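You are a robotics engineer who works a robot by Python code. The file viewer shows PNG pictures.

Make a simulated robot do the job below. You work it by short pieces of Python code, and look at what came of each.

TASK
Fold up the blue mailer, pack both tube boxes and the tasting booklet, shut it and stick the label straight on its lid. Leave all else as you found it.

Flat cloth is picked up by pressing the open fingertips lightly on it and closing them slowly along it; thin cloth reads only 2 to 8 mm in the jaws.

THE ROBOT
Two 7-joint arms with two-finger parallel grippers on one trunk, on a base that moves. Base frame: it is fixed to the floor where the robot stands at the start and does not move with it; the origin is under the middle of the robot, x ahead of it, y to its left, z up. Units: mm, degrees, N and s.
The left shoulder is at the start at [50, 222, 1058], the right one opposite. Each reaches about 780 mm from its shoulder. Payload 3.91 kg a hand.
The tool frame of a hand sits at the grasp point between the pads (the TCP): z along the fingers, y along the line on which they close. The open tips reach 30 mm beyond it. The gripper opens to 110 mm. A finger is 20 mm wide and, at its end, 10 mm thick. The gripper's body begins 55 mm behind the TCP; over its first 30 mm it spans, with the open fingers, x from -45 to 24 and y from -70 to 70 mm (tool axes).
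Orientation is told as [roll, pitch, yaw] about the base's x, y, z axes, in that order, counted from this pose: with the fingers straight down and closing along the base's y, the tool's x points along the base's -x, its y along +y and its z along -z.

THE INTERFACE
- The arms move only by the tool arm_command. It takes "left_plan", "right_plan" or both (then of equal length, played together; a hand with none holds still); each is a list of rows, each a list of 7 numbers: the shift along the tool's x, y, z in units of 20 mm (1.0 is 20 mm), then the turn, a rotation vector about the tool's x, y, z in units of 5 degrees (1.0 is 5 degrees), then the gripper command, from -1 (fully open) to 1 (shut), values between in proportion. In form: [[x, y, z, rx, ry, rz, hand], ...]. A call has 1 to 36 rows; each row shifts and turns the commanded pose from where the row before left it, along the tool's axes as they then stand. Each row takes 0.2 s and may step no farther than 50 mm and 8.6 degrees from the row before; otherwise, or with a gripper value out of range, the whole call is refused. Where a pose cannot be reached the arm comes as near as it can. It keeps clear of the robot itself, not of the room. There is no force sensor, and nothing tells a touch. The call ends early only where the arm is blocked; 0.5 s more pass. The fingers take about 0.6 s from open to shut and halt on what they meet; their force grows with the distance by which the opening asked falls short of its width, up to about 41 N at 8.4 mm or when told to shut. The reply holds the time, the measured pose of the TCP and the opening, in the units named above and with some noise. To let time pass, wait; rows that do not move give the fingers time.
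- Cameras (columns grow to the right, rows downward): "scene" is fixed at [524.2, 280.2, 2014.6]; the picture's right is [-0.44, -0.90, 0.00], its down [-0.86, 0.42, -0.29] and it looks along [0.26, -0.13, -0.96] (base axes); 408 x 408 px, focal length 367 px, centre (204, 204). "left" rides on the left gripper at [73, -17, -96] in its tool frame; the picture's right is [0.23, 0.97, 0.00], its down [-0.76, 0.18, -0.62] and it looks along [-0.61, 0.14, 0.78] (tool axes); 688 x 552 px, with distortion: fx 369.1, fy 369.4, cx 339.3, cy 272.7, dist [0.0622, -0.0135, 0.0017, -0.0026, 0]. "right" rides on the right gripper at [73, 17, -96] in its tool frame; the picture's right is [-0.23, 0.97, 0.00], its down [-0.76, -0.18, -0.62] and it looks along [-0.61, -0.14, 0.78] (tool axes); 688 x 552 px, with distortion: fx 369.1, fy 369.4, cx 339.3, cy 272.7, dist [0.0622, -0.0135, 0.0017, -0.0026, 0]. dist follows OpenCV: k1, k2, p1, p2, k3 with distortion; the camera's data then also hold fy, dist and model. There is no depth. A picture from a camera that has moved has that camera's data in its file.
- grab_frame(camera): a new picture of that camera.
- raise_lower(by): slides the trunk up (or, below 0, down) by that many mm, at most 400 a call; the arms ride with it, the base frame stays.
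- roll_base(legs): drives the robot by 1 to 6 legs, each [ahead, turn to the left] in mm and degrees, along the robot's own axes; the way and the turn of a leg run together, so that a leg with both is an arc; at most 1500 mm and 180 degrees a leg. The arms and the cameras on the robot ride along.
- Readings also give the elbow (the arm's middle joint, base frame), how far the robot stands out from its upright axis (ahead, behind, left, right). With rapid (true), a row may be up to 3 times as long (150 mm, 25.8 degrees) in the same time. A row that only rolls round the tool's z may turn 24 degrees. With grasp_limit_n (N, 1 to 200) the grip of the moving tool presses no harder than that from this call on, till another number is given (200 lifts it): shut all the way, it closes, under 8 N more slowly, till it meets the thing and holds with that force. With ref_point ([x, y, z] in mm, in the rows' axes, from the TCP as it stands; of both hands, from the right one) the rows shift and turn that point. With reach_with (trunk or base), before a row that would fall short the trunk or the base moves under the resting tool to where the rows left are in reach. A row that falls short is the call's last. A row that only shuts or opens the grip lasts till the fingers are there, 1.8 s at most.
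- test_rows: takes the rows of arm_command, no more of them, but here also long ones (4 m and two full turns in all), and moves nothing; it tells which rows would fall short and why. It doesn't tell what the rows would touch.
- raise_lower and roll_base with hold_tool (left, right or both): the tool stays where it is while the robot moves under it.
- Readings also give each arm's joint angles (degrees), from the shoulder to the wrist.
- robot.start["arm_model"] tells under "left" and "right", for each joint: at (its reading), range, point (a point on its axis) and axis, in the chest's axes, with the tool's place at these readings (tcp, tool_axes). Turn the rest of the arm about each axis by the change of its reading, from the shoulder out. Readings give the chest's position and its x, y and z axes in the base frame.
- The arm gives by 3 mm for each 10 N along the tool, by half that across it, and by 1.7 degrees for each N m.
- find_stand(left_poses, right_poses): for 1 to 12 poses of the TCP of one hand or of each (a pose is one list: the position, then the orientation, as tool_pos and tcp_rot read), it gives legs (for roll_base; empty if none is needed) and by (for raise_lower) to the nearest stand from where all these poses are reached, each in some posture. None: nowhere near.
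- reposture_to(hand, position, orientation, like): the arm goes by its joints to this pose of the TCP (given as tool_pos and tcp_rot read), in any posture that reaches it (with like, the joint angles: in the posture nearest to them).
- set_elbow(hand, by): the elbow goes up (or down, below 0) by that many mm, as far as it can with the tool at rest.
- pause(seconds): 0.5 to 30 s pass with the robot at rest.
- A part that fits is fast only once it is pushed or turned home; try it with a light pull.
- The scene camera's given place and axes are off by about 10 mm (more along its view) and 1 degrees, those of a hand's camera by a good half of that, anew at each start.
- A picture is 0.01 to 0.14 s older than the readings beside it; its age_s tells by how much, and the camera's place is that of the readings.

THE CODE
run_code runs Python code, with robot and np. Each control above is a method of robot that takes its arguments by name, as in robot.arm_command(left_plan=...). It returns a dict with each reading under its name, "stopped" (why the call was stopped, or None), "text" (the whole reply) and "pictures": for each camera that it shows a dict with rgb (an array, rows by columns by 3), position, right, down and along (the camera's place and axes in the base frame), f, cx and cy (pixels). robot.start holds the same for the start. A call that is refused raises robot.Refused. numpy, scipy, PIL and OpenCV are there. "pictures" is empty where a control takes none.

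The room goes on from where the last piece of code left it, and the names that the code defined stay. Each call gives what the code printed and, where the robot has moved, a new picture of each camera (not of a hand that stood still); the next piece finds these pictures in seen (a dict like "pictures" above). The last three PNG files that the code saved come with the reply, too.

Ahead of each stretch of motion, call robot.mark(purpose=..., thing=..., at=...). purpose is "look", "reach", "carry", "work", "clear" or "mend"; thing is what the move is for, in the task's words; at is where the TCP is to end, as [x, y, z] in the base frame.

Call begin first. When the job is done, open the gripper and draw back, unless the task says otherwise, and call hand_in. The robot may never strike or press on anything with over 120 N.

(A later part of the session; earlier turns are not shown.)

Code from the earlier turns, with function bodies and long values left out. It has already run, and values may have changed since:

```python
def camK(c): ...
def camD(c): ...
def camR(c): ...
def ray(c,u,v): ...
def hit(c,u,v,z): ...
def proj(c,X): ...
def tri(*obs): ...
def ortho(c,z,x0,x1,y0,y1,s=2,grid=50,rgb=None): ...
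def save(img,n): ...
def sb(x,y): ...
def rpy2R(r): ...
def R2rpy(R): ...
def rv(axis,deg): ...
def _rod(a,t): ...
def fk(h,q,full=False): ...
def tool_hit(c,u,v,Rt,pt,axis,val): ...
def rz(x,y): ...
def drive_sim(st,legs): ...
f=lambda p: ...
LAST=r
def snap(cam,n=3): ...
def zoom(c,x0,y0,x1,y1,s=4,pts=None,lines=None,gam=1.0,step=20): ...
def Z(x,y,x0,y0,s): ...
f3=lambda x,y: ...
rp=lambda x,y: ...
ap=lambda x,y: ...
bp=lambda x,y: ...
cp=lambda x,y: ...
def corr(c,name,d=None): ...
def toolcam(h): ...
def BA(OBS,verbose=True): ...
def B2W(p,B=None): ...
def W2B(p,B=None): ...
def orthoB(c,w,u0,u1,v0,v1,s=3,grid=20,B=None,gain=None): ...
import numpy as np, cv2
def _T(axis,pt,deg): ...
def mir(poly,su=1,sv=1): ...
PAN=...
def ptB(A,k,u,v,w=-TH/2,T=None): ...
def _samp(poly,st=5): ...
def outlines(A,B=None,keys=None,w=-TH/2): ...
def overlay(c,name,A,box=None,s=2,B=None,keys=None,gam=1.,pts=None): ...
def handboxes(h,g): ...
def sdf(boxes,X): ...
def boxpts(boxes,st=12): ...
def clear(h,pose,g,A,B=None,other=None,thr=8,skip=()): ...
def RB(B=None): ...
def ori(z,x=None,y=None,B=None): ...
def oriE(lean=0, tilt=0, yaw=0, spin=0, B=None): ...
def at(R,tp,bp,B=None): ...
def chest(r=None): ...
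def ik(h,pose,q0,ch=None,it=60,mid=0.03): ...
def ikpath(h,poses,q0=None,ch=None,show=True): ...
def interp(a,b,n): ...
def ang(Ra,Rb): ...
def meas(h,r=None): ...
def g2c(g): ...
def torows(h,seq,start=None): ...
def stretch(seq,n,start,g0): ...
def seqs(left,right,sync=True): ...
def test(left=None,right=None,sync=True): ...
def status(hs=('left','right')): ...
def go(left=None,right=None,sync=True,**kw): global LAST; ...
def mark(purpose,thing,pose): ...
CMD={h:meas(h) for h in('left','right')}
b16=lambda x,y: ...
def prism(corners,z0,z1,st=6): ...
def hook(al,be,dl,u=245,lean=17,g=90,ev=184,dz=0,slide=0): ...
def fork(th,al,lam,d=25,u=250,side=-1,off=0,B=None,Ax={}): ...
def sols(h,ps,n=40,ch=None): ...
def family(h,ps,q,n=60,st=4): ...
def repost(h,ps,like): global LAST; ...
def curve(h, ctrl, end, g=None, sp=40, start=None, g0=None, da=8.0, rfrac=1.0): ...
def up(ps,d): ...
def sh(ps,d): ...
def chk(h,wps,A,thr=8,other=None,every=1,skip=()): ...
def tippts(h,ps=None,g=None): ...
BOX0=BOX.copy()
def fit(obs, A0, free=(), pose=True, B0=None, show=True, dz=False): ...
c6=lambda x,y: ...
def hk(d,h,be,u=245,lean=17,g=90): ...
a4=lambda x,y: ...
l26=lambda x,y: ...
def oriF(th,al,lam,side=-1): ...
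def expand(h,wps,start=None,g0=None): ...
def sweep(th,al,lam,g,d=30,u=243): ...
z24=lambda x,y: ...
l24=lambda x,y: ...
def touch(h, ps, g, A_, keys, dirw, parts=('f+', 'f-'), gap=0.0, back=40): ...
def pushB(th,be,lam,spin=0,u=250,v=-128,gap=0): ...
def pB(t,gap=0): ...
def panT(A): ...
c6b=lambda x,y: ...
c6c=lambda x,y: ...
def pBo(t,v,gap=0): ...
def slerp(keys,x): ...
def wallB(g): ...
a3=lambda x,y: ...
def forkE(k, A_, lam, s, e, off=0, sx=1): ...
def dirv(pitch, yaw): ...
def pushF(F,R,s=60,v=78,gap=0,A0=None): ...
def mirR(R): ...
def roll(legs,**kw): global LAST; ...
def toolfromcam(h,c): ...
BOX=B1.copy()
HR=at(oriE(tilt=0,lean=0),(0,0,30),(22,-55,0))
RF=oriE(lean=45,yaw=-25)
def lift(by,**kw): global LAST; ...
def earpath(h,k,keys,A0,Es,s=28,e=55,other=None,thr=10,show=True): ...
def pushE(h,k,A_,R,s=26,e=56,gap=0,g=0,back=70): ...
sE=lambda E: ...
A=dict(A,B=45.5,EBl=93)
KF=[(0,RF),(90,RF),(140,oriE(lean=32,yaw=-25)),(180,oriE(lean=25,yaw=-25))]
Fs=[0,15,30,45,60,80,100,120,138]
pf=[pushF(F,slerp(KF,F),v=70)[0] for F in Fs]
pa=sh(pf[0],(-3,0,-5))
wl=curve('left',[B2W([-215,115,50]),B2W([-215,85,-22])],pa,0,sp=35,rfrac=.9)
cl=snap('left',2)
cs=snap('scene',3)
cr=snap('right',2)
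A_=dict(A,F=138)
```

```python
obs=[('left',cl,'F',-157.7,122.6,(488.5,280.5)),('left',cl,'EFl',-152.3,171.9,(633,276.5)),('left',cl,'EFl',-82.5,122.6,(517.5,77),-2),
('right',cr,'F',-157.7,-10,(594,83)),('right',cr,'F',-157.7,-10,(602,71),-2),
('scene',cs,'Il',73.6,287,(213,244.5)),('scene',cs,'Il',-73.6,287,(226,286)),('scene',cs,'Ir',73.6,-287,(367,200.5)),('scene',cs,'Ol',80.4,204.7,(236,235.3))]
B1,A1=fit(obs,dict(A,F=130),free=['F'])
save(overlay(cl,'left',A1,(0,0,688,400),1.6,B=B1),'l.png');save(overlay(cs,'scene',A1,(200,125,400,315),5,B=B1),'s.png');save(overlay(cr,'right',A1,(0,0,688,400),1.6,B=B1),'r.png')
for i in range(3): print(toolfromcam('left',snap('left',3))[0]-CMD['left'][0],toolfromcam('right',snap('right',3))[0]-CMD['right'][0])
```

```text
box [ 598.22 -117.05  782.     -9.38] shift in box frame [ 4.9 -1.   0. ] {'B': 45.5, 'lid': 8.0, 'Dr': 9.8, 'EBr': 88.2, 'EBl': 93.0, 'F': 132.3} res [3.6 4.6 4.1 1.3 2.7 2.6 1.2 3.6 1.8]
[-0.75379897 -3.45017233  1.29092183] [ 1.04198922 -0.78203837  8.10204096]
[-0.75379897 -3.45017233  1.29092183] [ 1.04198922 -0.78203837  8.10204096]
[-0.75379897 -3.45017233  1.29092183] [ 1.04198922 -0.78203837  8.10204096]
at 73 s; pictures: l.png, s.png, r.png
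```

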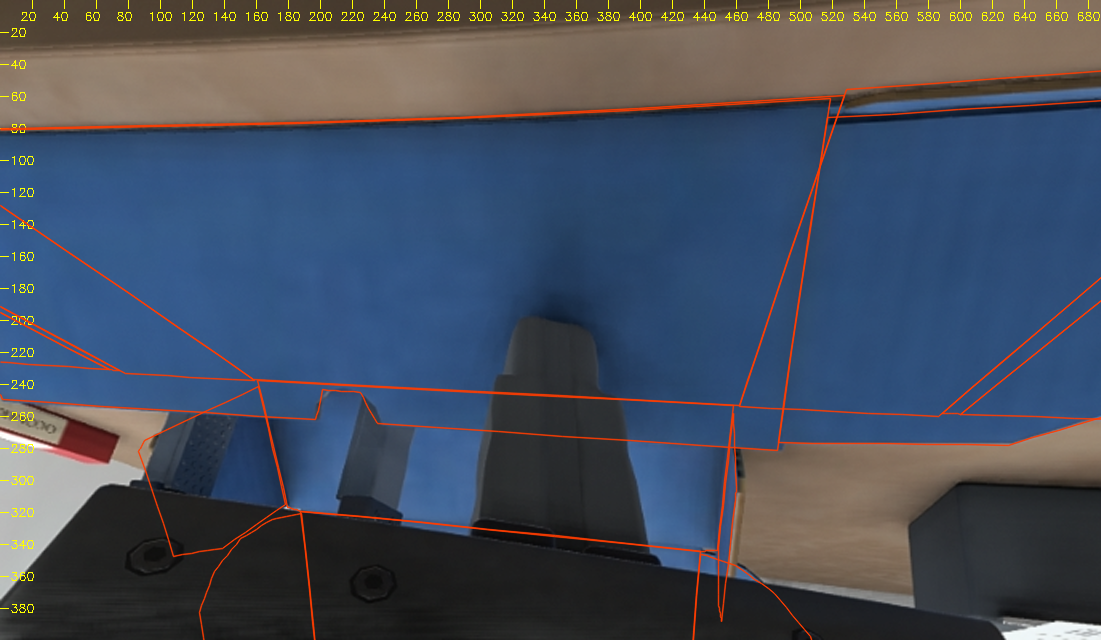

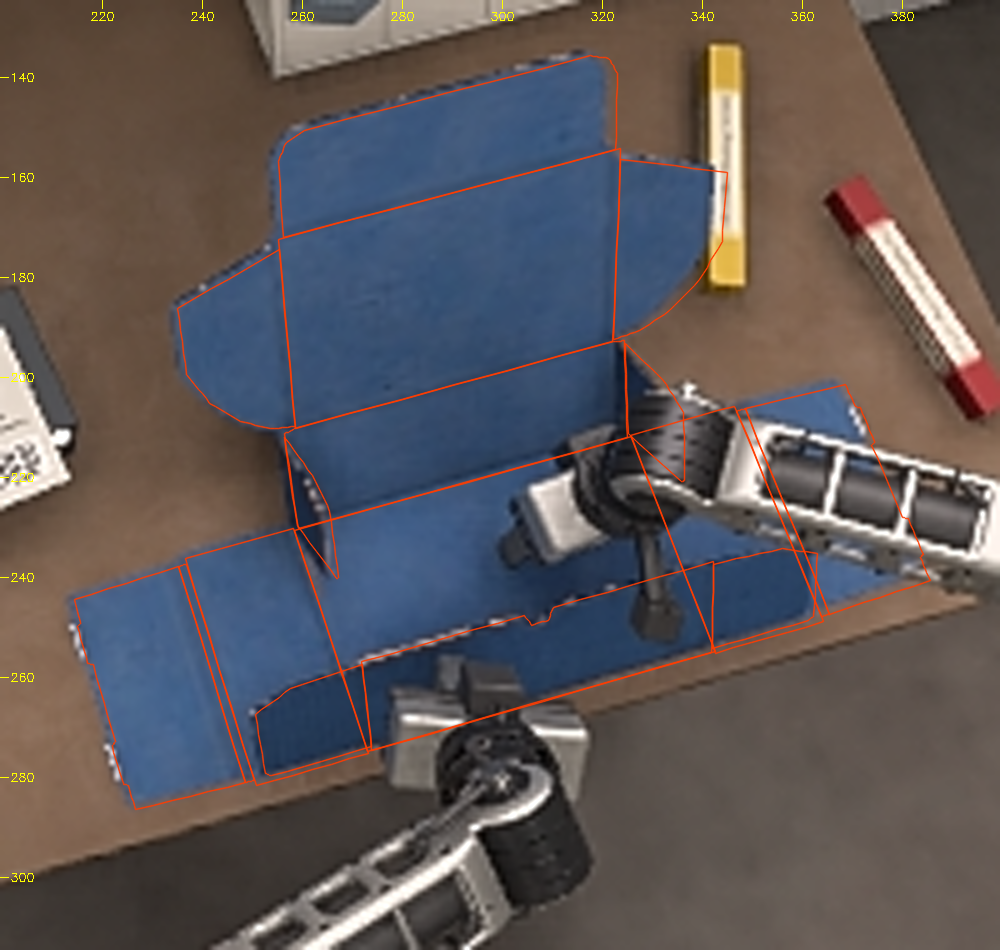

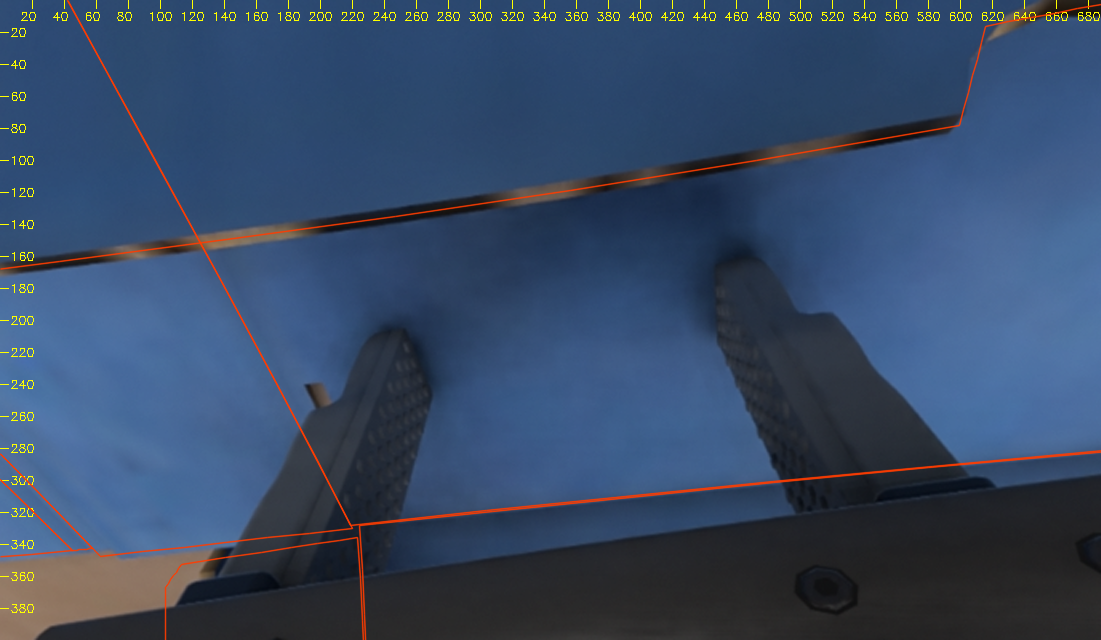

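```python
BOX[:]=[598.6,-115.8,782,-9.2];A['F']=132
p1=sh(CMD['left'],(6,0,-10));print(W2B(p1[0]))
go(left=[(p1,0,-2)])
cl=snap('left',2);cs=snap('scene',3);cr=snap('right',2)
A_=dict(A,F=142)
save(overlay(cl,'left',A_,(0,0,688,400),1.6),'l.png');save(overlay(cs,'scene',A_,(200,125,400,315),5),'s.png');save(overlay(cr,'right',A_,(0,0,688,400),1.6),'r.png')
```

```text
[-56.4527734   72.12785615  58.02046315]
left joints allow a turn about the tool's z of: [290.0, -170.0]
t 73.5 rows 2
left tcpB [-55.9  69.7  62.8] meas-cmd [ 0.6 -2.5  4.8] rot [-0.2 -0.6 -0.1] g 0.0 q [48.9, 37.4, -81.6, 114.0, 25.4, -68.6, 59.8]
at 74 s; pictures: scene, left, l.png, s.png, r.png
```

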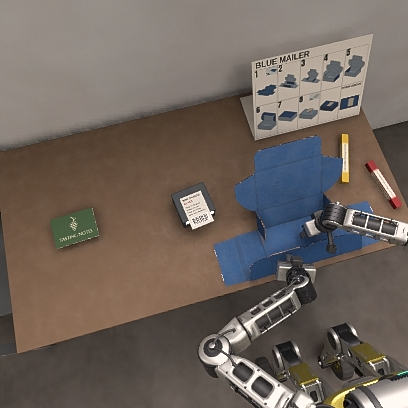

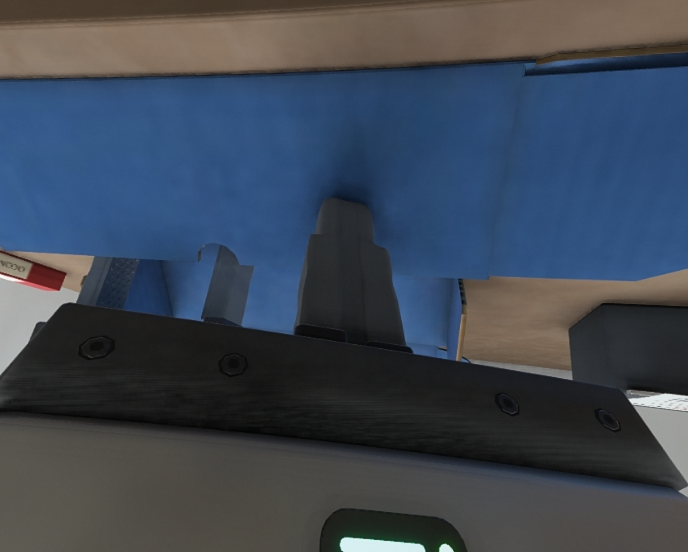

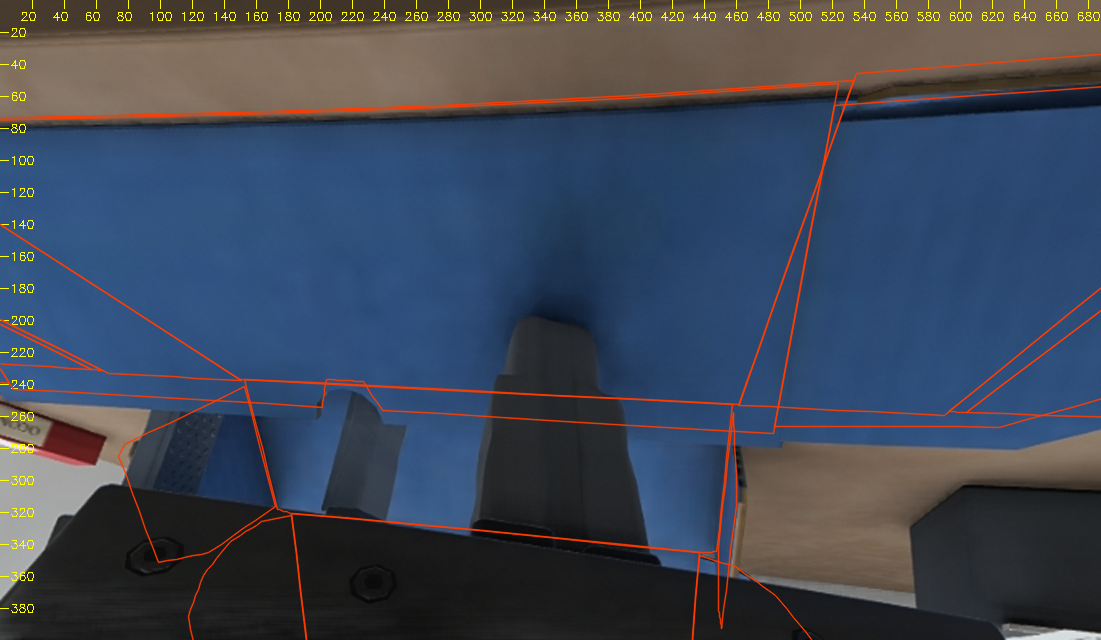

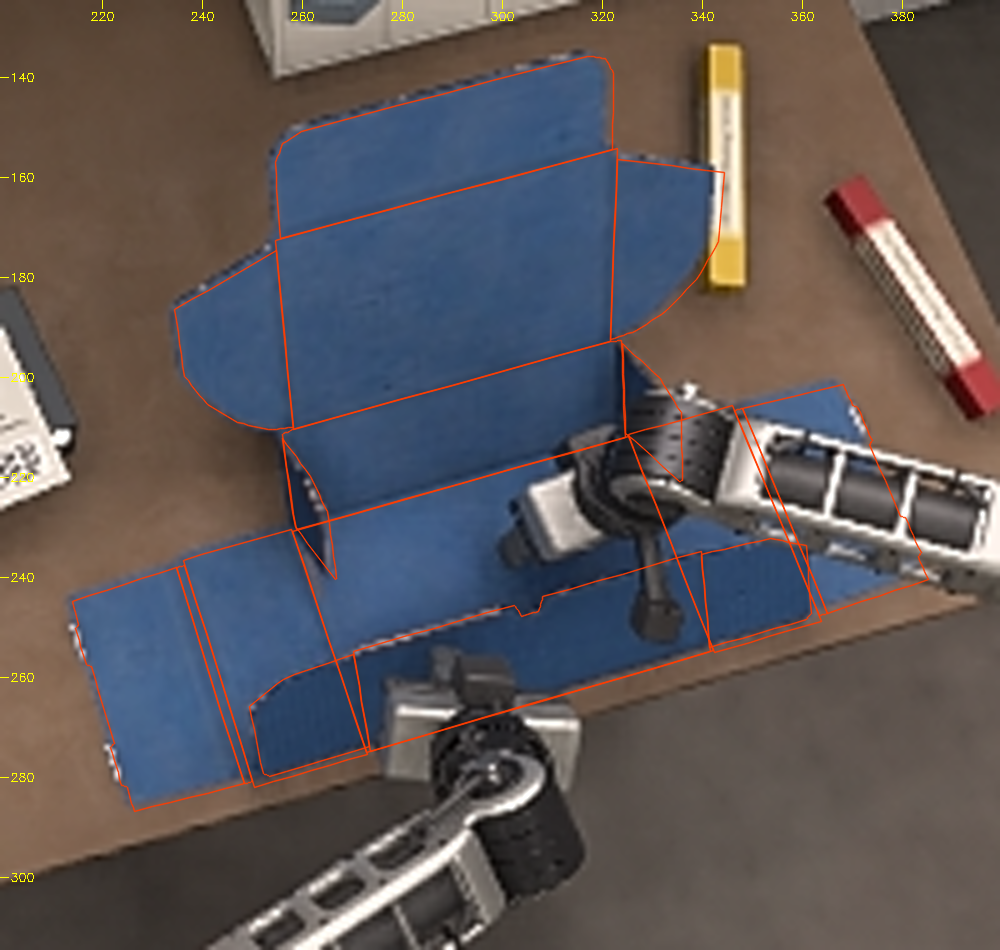

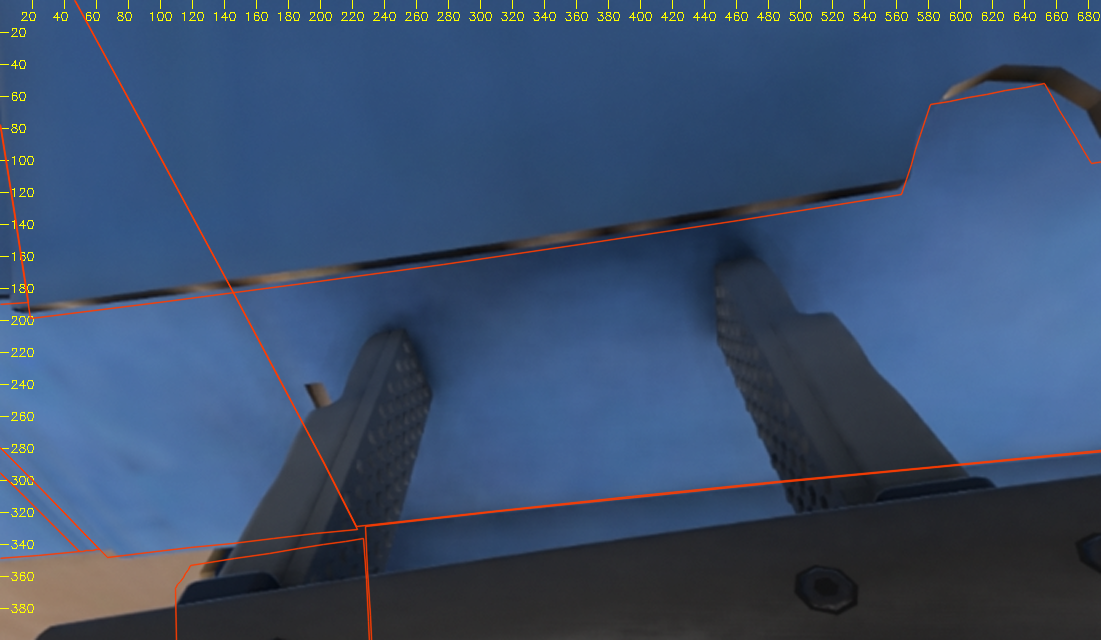

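```python
def wallR(F,side):
    # fingers down the front wall, closing across it, camera to the outside
    T=panT({'F':F})['F'];return ori(T[:3,0],x=[0,side,0])
def pinchE(h,F,E,g,s=42,e=50,gap=0,A0=None):
    side=1 if h=='left' else -1;k='EFl' if side>0 else 'EFr';A_=dict(A0 or A,F=F);A_[k]=E
    R=wallR(F,side);T=panT(A_)[k];n=RB()@panT(A_)['F'][:3,2];sy=np.sign(R[:,1]@n)
    ps=at(R,(0,sy*(g/2+4.5),30),(T@[-79-s,side*(122.6+e),0,1])[:3])
    return touch(h,ps,g,A_,[k],RB()@T[:3,2],parts=('f+' if sy>0 else 'f-',),gap=gap,back=25),A_
BOXs=BOX.copy();BOX[:3]=B2W([-45,0,0]);BOX[2]=782
for E,g in[(0,70),(25,70),(50,70),(75,70),(100,70),(125,55),(150,32),(174,8)]:
    p,A_=pinchE('left',74,E,g);print(E,W2B(p[0]).round(),clear('left',p,g,A_,other=(sh(HR,(-45,0,0)),70),thr=10),ik('left',p,np.array(LAST['left_joint angles']))[0].round())
BOX[:]=BOXs
print(W2B(CMD['right'][0]),W2B(BOX[:3],BOX0))
```

```text
0 [-147.  173.   55.] {'f+:EFl': -0.0} [  57.   56. -101.  136.   33.  -77.   -1.]
25 [-129.  174.   60.] {'f+:EFl': 0.0} [  60.   56. -100.  133.   37.  -76.   -3.]
50 [-109.  166.   66.] {'f+:EFl': 0.0} [ 63.  53. -99. 131.  40. -76.  -5.]
75 [-94. 149.  70.] {'f+:EFl': 0.0} [ 65.  49. -99. 127.  43. -77.  -4.]
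100 [-87. 126.  72.] {'f+:EFl': 0.0} [ 66.  44. -99. 125.  44. -79.  -2.]
125 [-84. 104.  73.] {'f+:EFl': 0.0} [ 67.  39. -99. 123.  46. -80.   0.]
150 [-86.  84.  72.] {'f+:EFl': 0.0, 'f-:F': 1.0} [  67.   35. -100.  122.   46.  -82.    3.]
174 [-95.  74.  70.] {'f+:F': 7.1, 'f+:EFl': 0.0, 'f-:F': -1.1, 'f-:EFl': 4.0} [  67.   32. -101.  122.   45.  -83.    5.]
[ 20.87306994 -53.88170652  22.        ] [ 1.11078956 10.55850505  0.        ]
at 74 s; pictures: none, as the robot has not moved
```

```python
KF2=[(60,oriE(lean=22,yaw=-15)),(100,oriE(lean=28,yaw=-21)),(140,CMD['left'][1])]
pr=[pushF(F,slerp(KF2,F),s=54,v=65)[0] for F in(132,116,100,84,68)]
print([W2B(p[0]).round() for p in pr])
pw=sh(pinchE('left',70,0,70)[0],(-45-18,0,2));print(W2B(pw[0]))
wl=[(p,0,-1) for p in pr]+curve('left',[B2W([-195,90,75])],pw,70,sp=30,start=pr[-1],g0=0)
HR0=(CMD['right'][0]+[0,0,8],CMD['right'][1])
wr=[(up(HR0,-8),70,-7),(up(HR0,-5),70,-1),(sh(HR0,(-8,0,-5)),70,-1),(sh(HR0,(-22,0,-5)),70,-1),(sh(HR0,(-37,0,-5)),70,-1),(sh(HR0,(-46,0,-5)),70,-1),(sh(HR0,(-46,0,-8)),70,-1)]
wl=wl+[(pw,70,-max(0,13-len(wl)))] if len(wl)<13 else wl
print(len(wl))
B_=BOX.copy()
for i,(ps,g) in enumerate(expand('left',wl)):
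    B_[:3]=B2W([np.interp(i,[7,8,9,10,11],[0,-8,-22,-37,-46]),0,0])
    if i>4: print(i,W2B(ps[0]).round(),clear('left',ps,g,dict(A,F=68),B=B_,thr=15))
test(left=wl,right=wr,sync=False)
```

```text
[array([-61.,  71.,  69.]), array([-77.,  70.,  78.]), array([-92.,  70.,  81.]), array([-109.,   69.,   79.]), array([-123.,   68.,   72.])]
[-214.07992767  172.6          51.88585146]
15
5 [-137.   73.   72.] {'f+:F': 10.8}
6 [-150.   80.   72.] {}
7 [-163.   88.   71.] {}
8 [-174.   97.   70.] {}
9 [-184.  108.   68.] {}
10 [-193.  120.   65.] {'f+:F': 12.6, 'f+:EFl': 12.9}
11 [-200.  132.   63.] {'f+:EFl': 7.7}
12 [-206.  145.   59.] {'f+:EFl': 9.7}
13 [-210.  159.   56.] {'f+:EFl': 11.4}
14 [-214.  173.   52.] {'f+:EFl': 13.0}
15 rows: every row is in reach
at 74 s; pictures: scene
```

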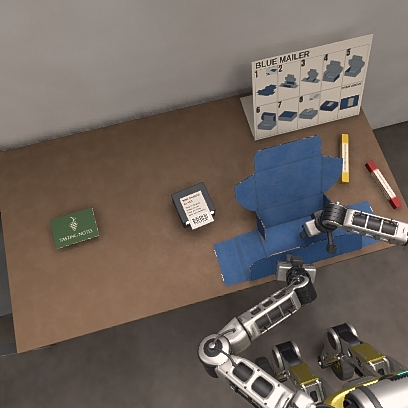

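```python
wl=[(p,0,-1) for p in pr]+curve('left',[B2W([-215,85,72])],pw,70,sp=30,start=pr[-1],g0=0)
mark('reach','left front ear of the mailer (right hand pulls the blank to the table edge)',pw)
go(left=wl,right=wr,sync=False)
BOX[:3]=B2W([-45,0,0]);BOX[2]=782
cl=snap('left',2);cs=snap('scene',3);cr=snap('right',2)
A['F']=70
save(overlay(cl,'left',A,(0,0,688,400),1.6),'l.png');save(overlay(cs,'scene',A,(200,135,400,325),5),'s.png');save(overlay(cr,'right',A,(0,0,688,400),1.6),'r.png')
```

```text
left joints allow a turn about the tool's z of: [200.0, -250.0]
right joints allow a turn about the tool's z of: [150.0, -230.0]
t 77.4 rows 15
left tcpB [-214.9  173.3   52.2] meas-cmd [-0.8  0.7  0.3] rot [-0.4 -0.2  0.1] g 69.8 q [60.1, 55.9, -111.0, 140.1, 22.3, -78.2, 7.7]
right tcpB [-21.6 -54.5  30.1] meas-cmd [ 3.6 -0.7  8.1] rot [ 0.2 -0.7  0.4] g 69.9 q [63.5, 17.1, -87.4, 78.2, 65.6, -79.5, 58.5]
at 77 s; pictures: scene, right, left, l.png, s.png, r.png
```

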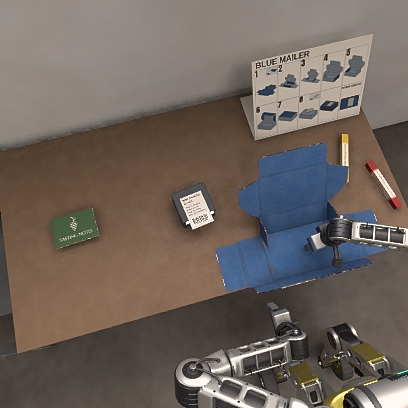

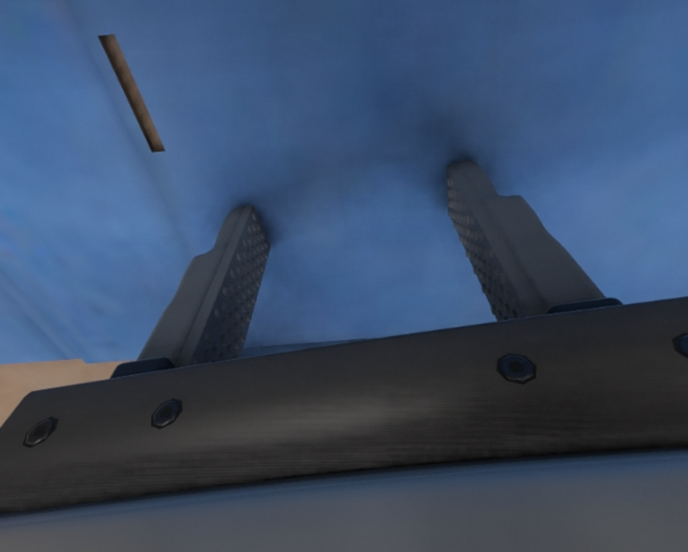

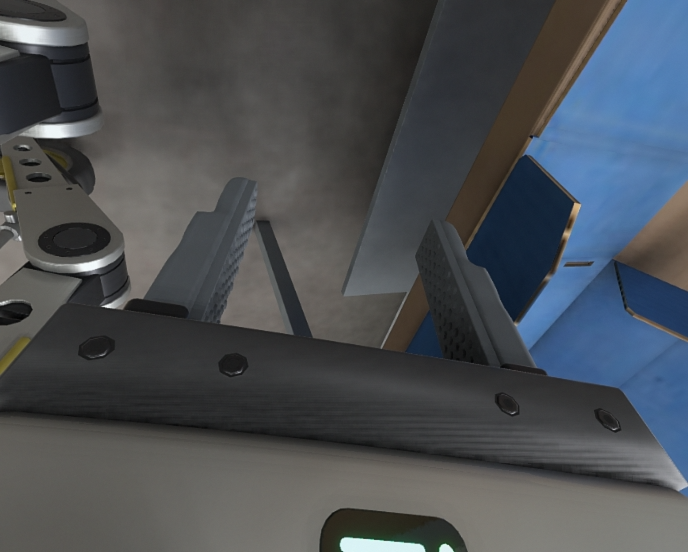

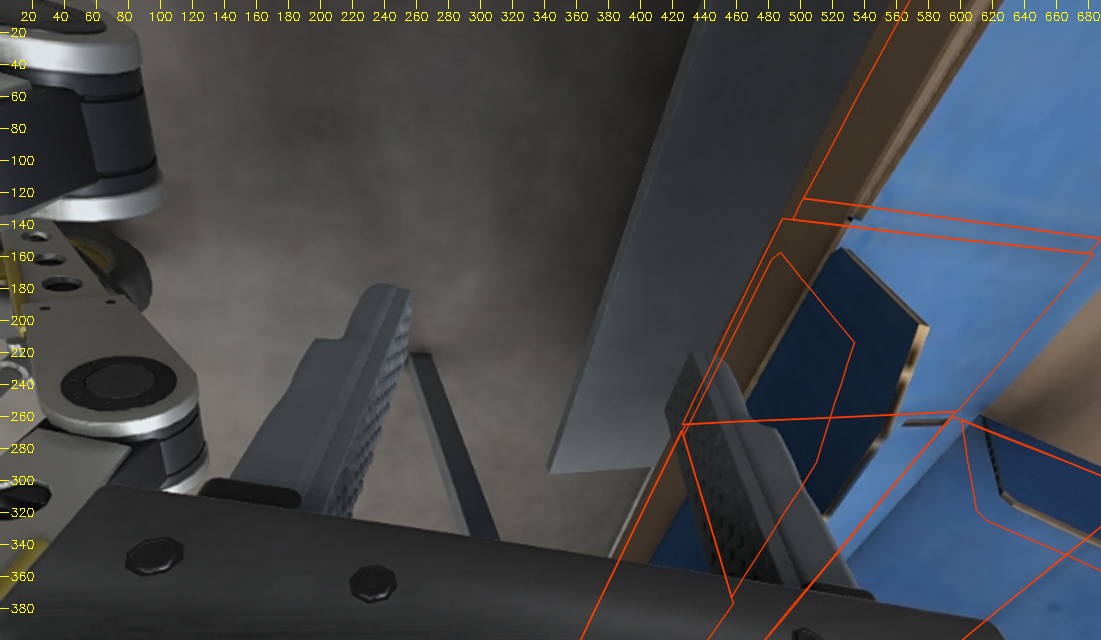

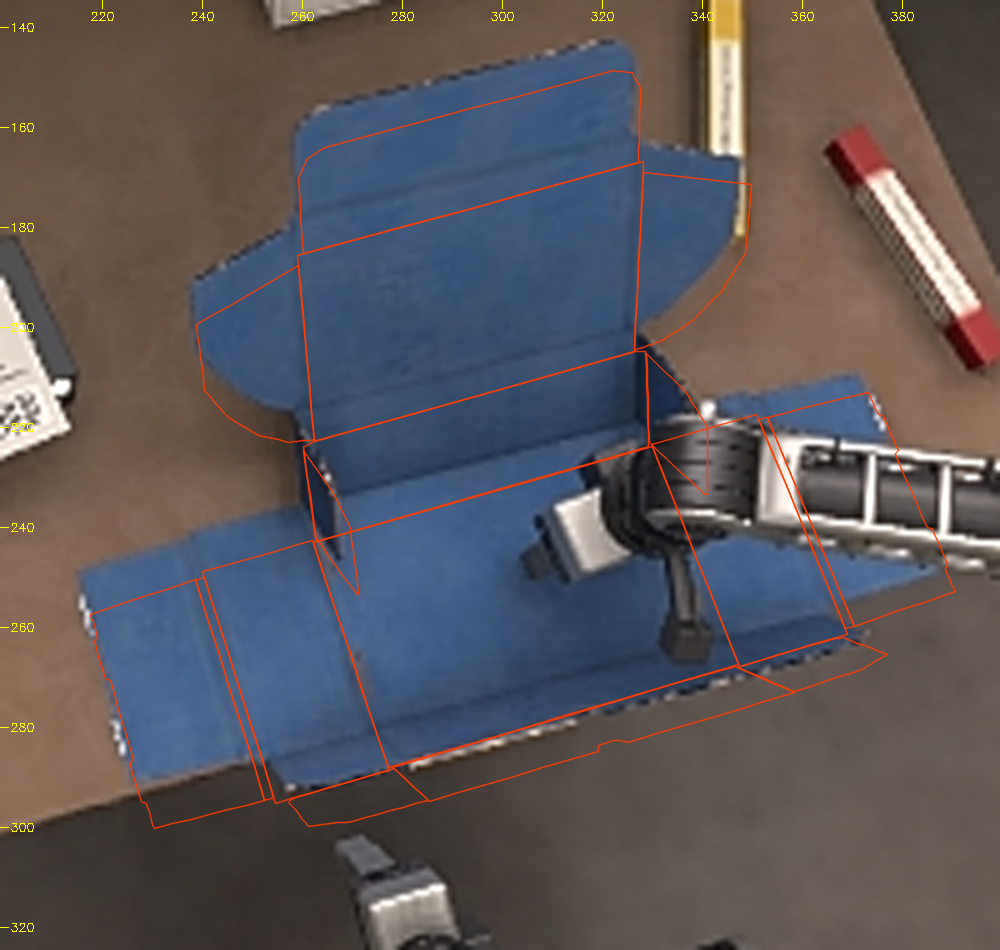

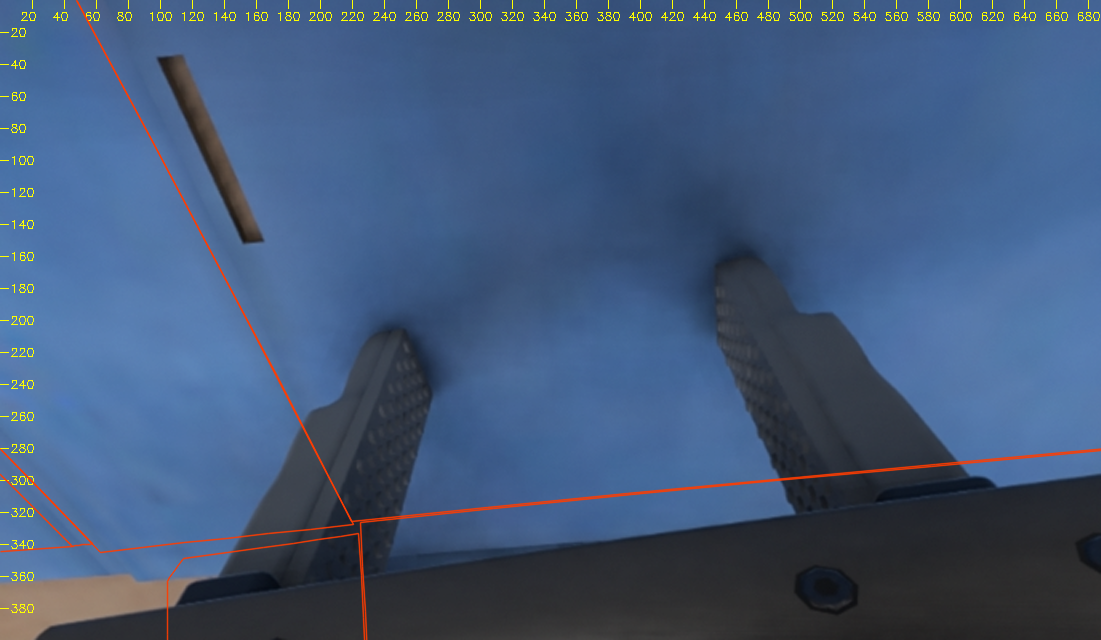

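```python
save(zoom(cl,440,80,688,400,3.2,gam=.7),'l.png');save(zoom(cs,200,215,400,315,6),'s.png')
```

```text
at 77 s; pictures: l.png, s.png
```

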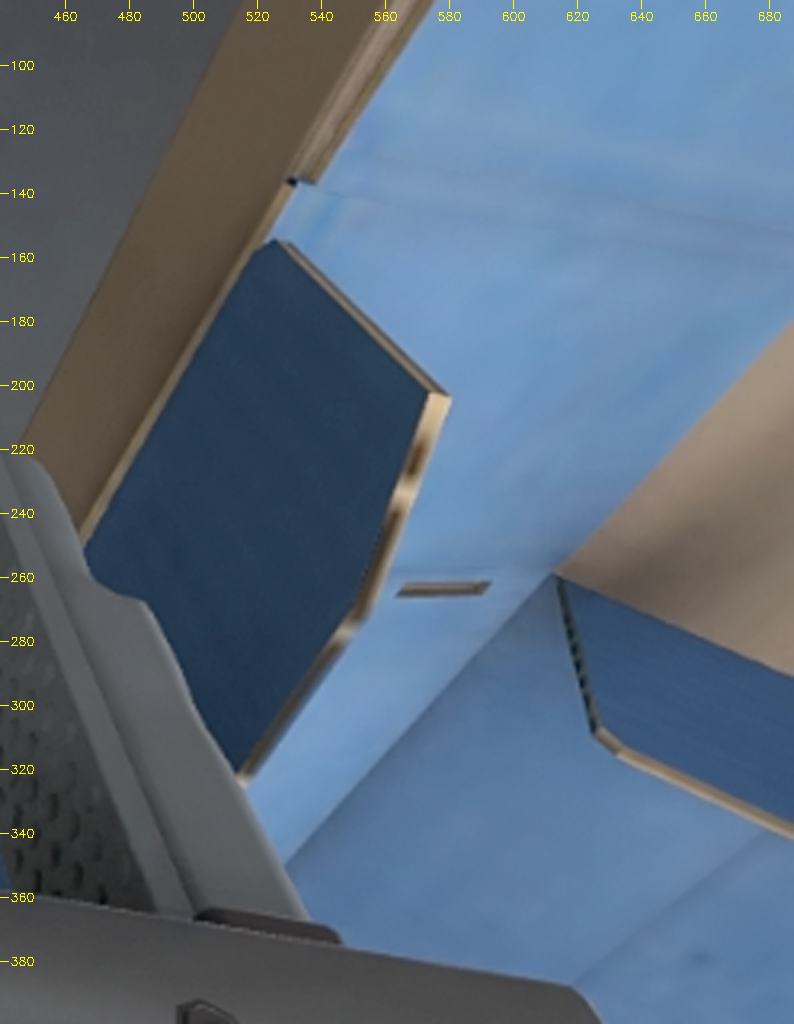

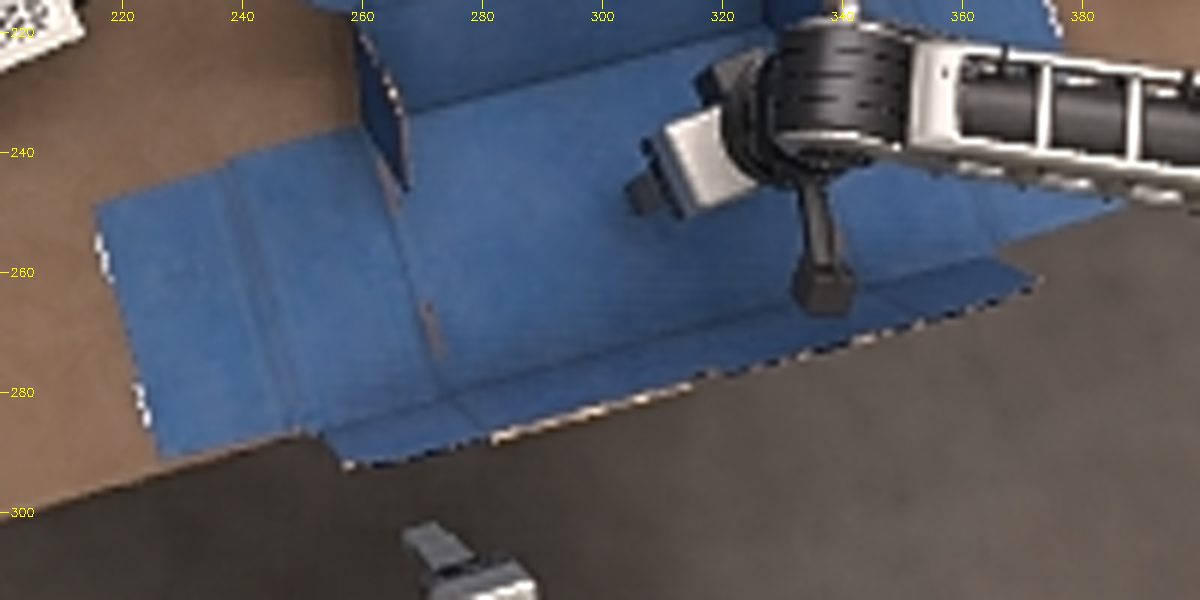

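```python
obs=[('left',cl,'EFl',-139.3,197.3,(581,204)),('left',cl,'EFl',-139.3,197.3,(573.5,202.5),-2),('left',cl,'EFl',-86,197.3,(526,154.5),-2),('left',cl,'EFl',-152.3,171.9,(556,271)),
('left',cl,'Il',-76.5,211,(538,137)),('left',cl,'base',58.3,121.3,(593,261)),('left',cl,'base',25.4,116.7,(563.5,266.3)),('left',cl,'EBl',86,197.3,(625,309),-1),
('right',cr,'base',-25.4,-121.3,(151.5,152)),('right',cr,'base',-25.4,-116.7,(165,150)),('right',cr,'base',-58.3,-121.3,(98,36)),('right',cr,'base',-58.3,-116.7,(115,34)),
('scene',cs,'Il',73.6,287,(215,249)),('scene',cs,'Il',-73.6,287,(226.3,291)),('scene',cs,'Ir',73.6,-287,(371.5,209.5)),('scene',cs,'Ol',80.4,204.7,(237.5,241))]
print(PAN['EBl'][3])
B1,A1=fit(obs,dict(A,F=72),free=['F','B','EBl'])
print(W2B(B1[:3],BOX0))
save(overlay(cl,'left',A1,(300,0,688,400),2.2,B=B1),'l.png');save(overlay(cs,'scene',A1,(200,135,400,325),5,B=B1),'s.png')
for k,u,v in[('Ir',-73.6,-287),('Ir',-76.5,-211),('Il',-73.6,287),('base',-79,-125),('base',-79,125)]: print(k,W2B(B2W([u,v,0],B1),BOX0).round(1))
```

```text
[(82.5, 122.6), (82.5, 193.5), (86, 197.3), (139.3, 197.3), (152.3, 171.9), (155.5, 122.6)]
box [ 575.71 -109.01  782.    -10.  ] shift in box frame [21.3  3.   0. ] {'B': 54.1, 'lid': 8.0, 'Dr': 9.8, 'EBr': 88.2, 'EBl': 91.9, 'F': 67.1} res [ 0.9  2.5  2.8  4.  16.3  5.4  2.1  0.   1.9  2.4  4.   4.7  2.7  3.9
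  1.9  2.6]
[-22.58068557  13.50685074   0.        ]
Ir [ -99.  -272.8    0. ]
Ir [-101.1 -196.7    0. ]
Il [-93.4 301.2   0. ]
base [-102.8 -110.7    0. ]
base [-100.4  139.3    0. ]
at 77 s; pictures: l.png, s.png
```

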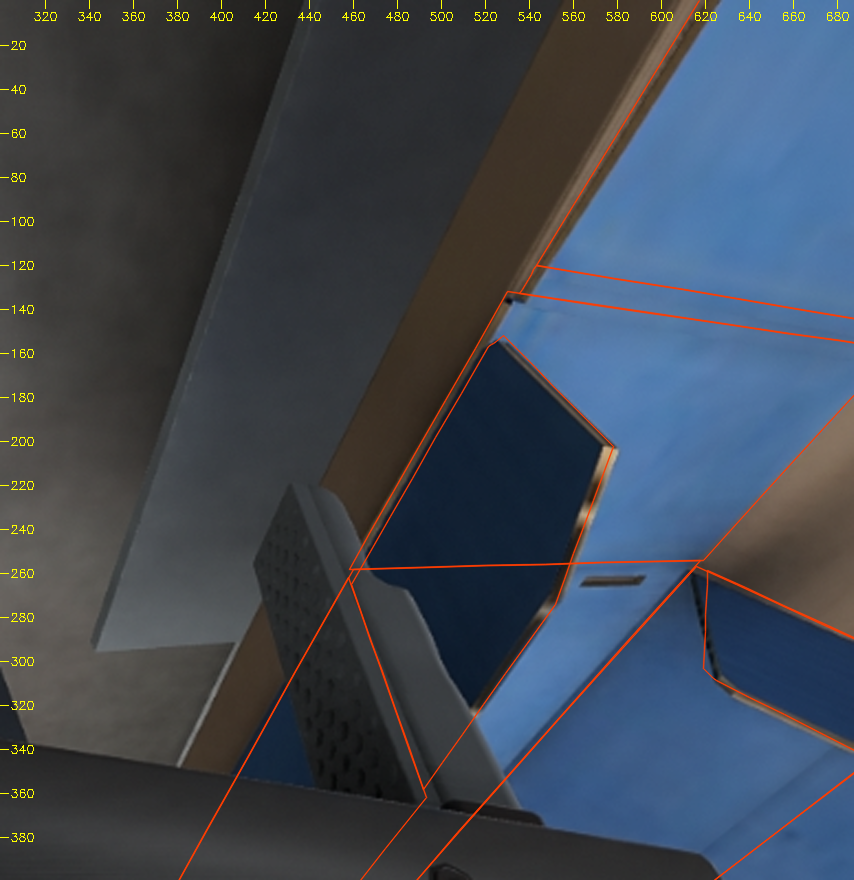

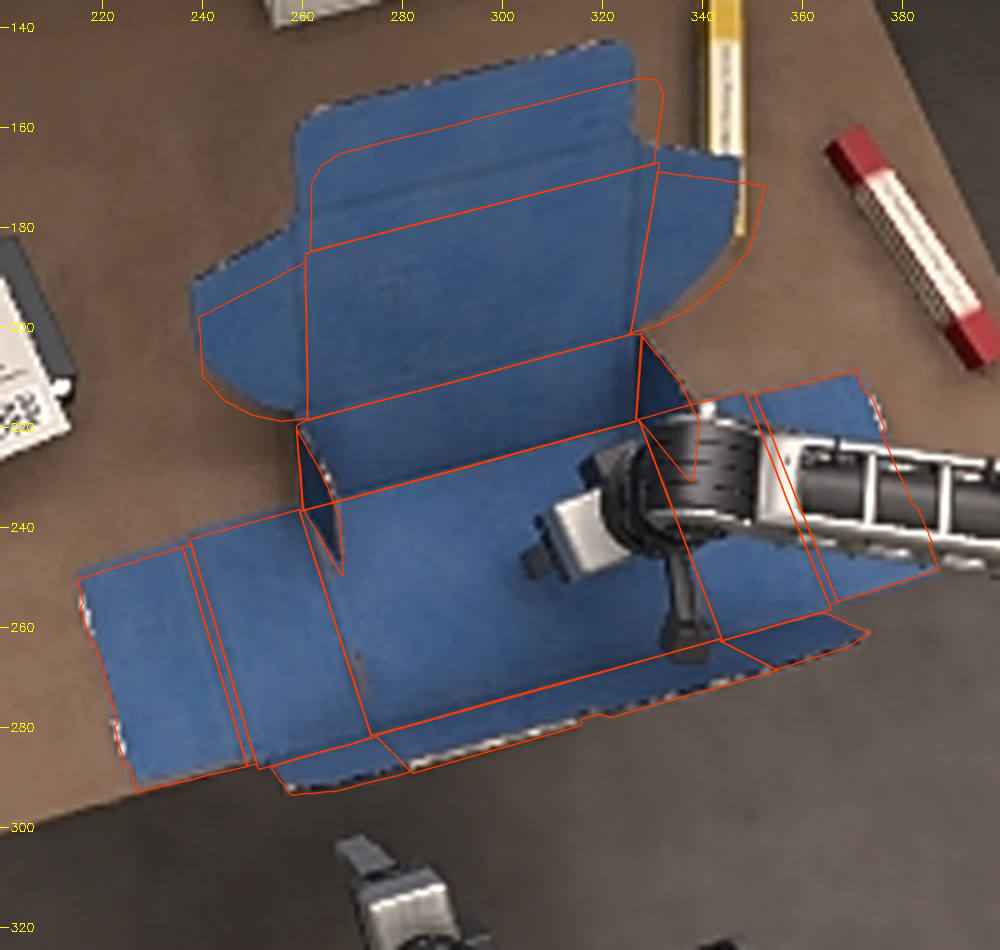

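```python
obs2=[o for o in obs if o[2]!='EBl' and not(o[2]=='Il' and o[0]=='left')]+[('left',cl,'Il',-76.5,204.7,(538,137)),('left',cl,'EBl',82.5,193.5,(625,309),-1),('left',cl,'EBl',86,197.3,(632,315),-1)]
B1,A1=fit(obs2,dict(A,F=67),free=['F','EBl'])
BOX[:]=B1;A['F']=round(A1['F'],1)
Fp=A['F']+2
pp=[]
for E,g,F_ in[(0,70,A['F']),(22,70,Fp),(46,70,Fp),(72,70,Fp),(98,70,Fp),(122,58,Fp),(145,38,Fp),(162,21,Fp),(174,8.5,Fp)]:
    p,A_=pinchE('left',F_,E,g,s=44,e=50);pp.append((p,g,-1));print(E,W2B(p[0]).round(1),clear('left',p,g,A_,other=(meas('right'),70),thr=10))
print(W2B(CMD['left'][0]).round())
wl=[(sh(pp[0][0],(-12,0,-4)),70,25)]+pp
test(left=wl)
```

```text
box [ 575.83 -108.99  782.    -10.06] shift in box frame [21.4  3.1  0. ] {'B': 45.5, 'lid': 8.0, 'Dr': 9.8, 'EBr': 88.2, 'EBl': 98.5, 'F': 66.8} res [ 1.4  2.6  3.   3.5  5.6  2.3  1.8  2.3  3.7  4.4  2.5  3.6  1.8  2.4
  3.4 10.  10.5]
0 [-154.6  172.6   47.6] {'f+:EFl': -0.0}
22 [-137.3  174.2   56.3] {'f+:EFl': 0.0}
46 [-119.   168.3   63.4] {'f+:EFl': 0.0}
72 [-102.1  150.8   69.9] {'f+:EFl': 0.0}
98 [-94.9 127.6  72.7] {'f+:EFl': 0.0}
122 [-91.4 106.6  74.1] {'f+:EFl': 0.0}
145 [-92.7  87.8  73.5] {'f+:EFl': 0.0, 'f-:F': 3.5}
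162 [-97.5  77.8  71.7] {'f+:EFl': 0.0, 'f-:F': 0.2}
174 [-102.6   73.6   69.7] {'f+:F': 7.1, 'f+:EFl': 0.0, 'f-:F': -0.6, 'f-:EFl': 4.5}
[-193.  167.   52.]
11 rows: every row is in reach
at 77 s; pictures: scene
```

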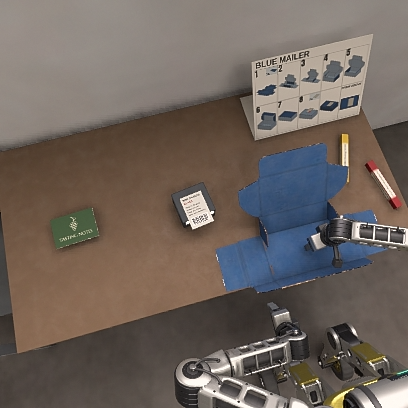

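```python
p,A_=pinchE('left',Fp,172,10,s=44,e=50);pp[-1]=(p,10,-1)
wl=[(sh(pp[0][0],(-12,0,-2)),70,30)]+pp[1:]+[(p,10,-1)]
mark('work','left front ear of the mailer',p)
go(left=wl)
cl=snap('left',2);cs=snap('scene',3)
save(overlay(cl,'left',A_,(0,0,688,400),1.6),'l.png');save(overlay(cs,'scene',A_,(200,135,400,325),5),'s.png')
```

```text
left joints allow a turn about the tool's z of: [210.0, -230.0]
t 79.6 rows 10
left tcpB [-101.6   76.2   69.7] meas-cmd [-0.2  2.1 -0.5] rot [0.3 0.2 0.2] g 10.9 q [67.4, 33.4, -102.1, 122.0, 39.4, -82.0, 5.5]
at 80 s; pictures: scene, left, l.png, s.png
```

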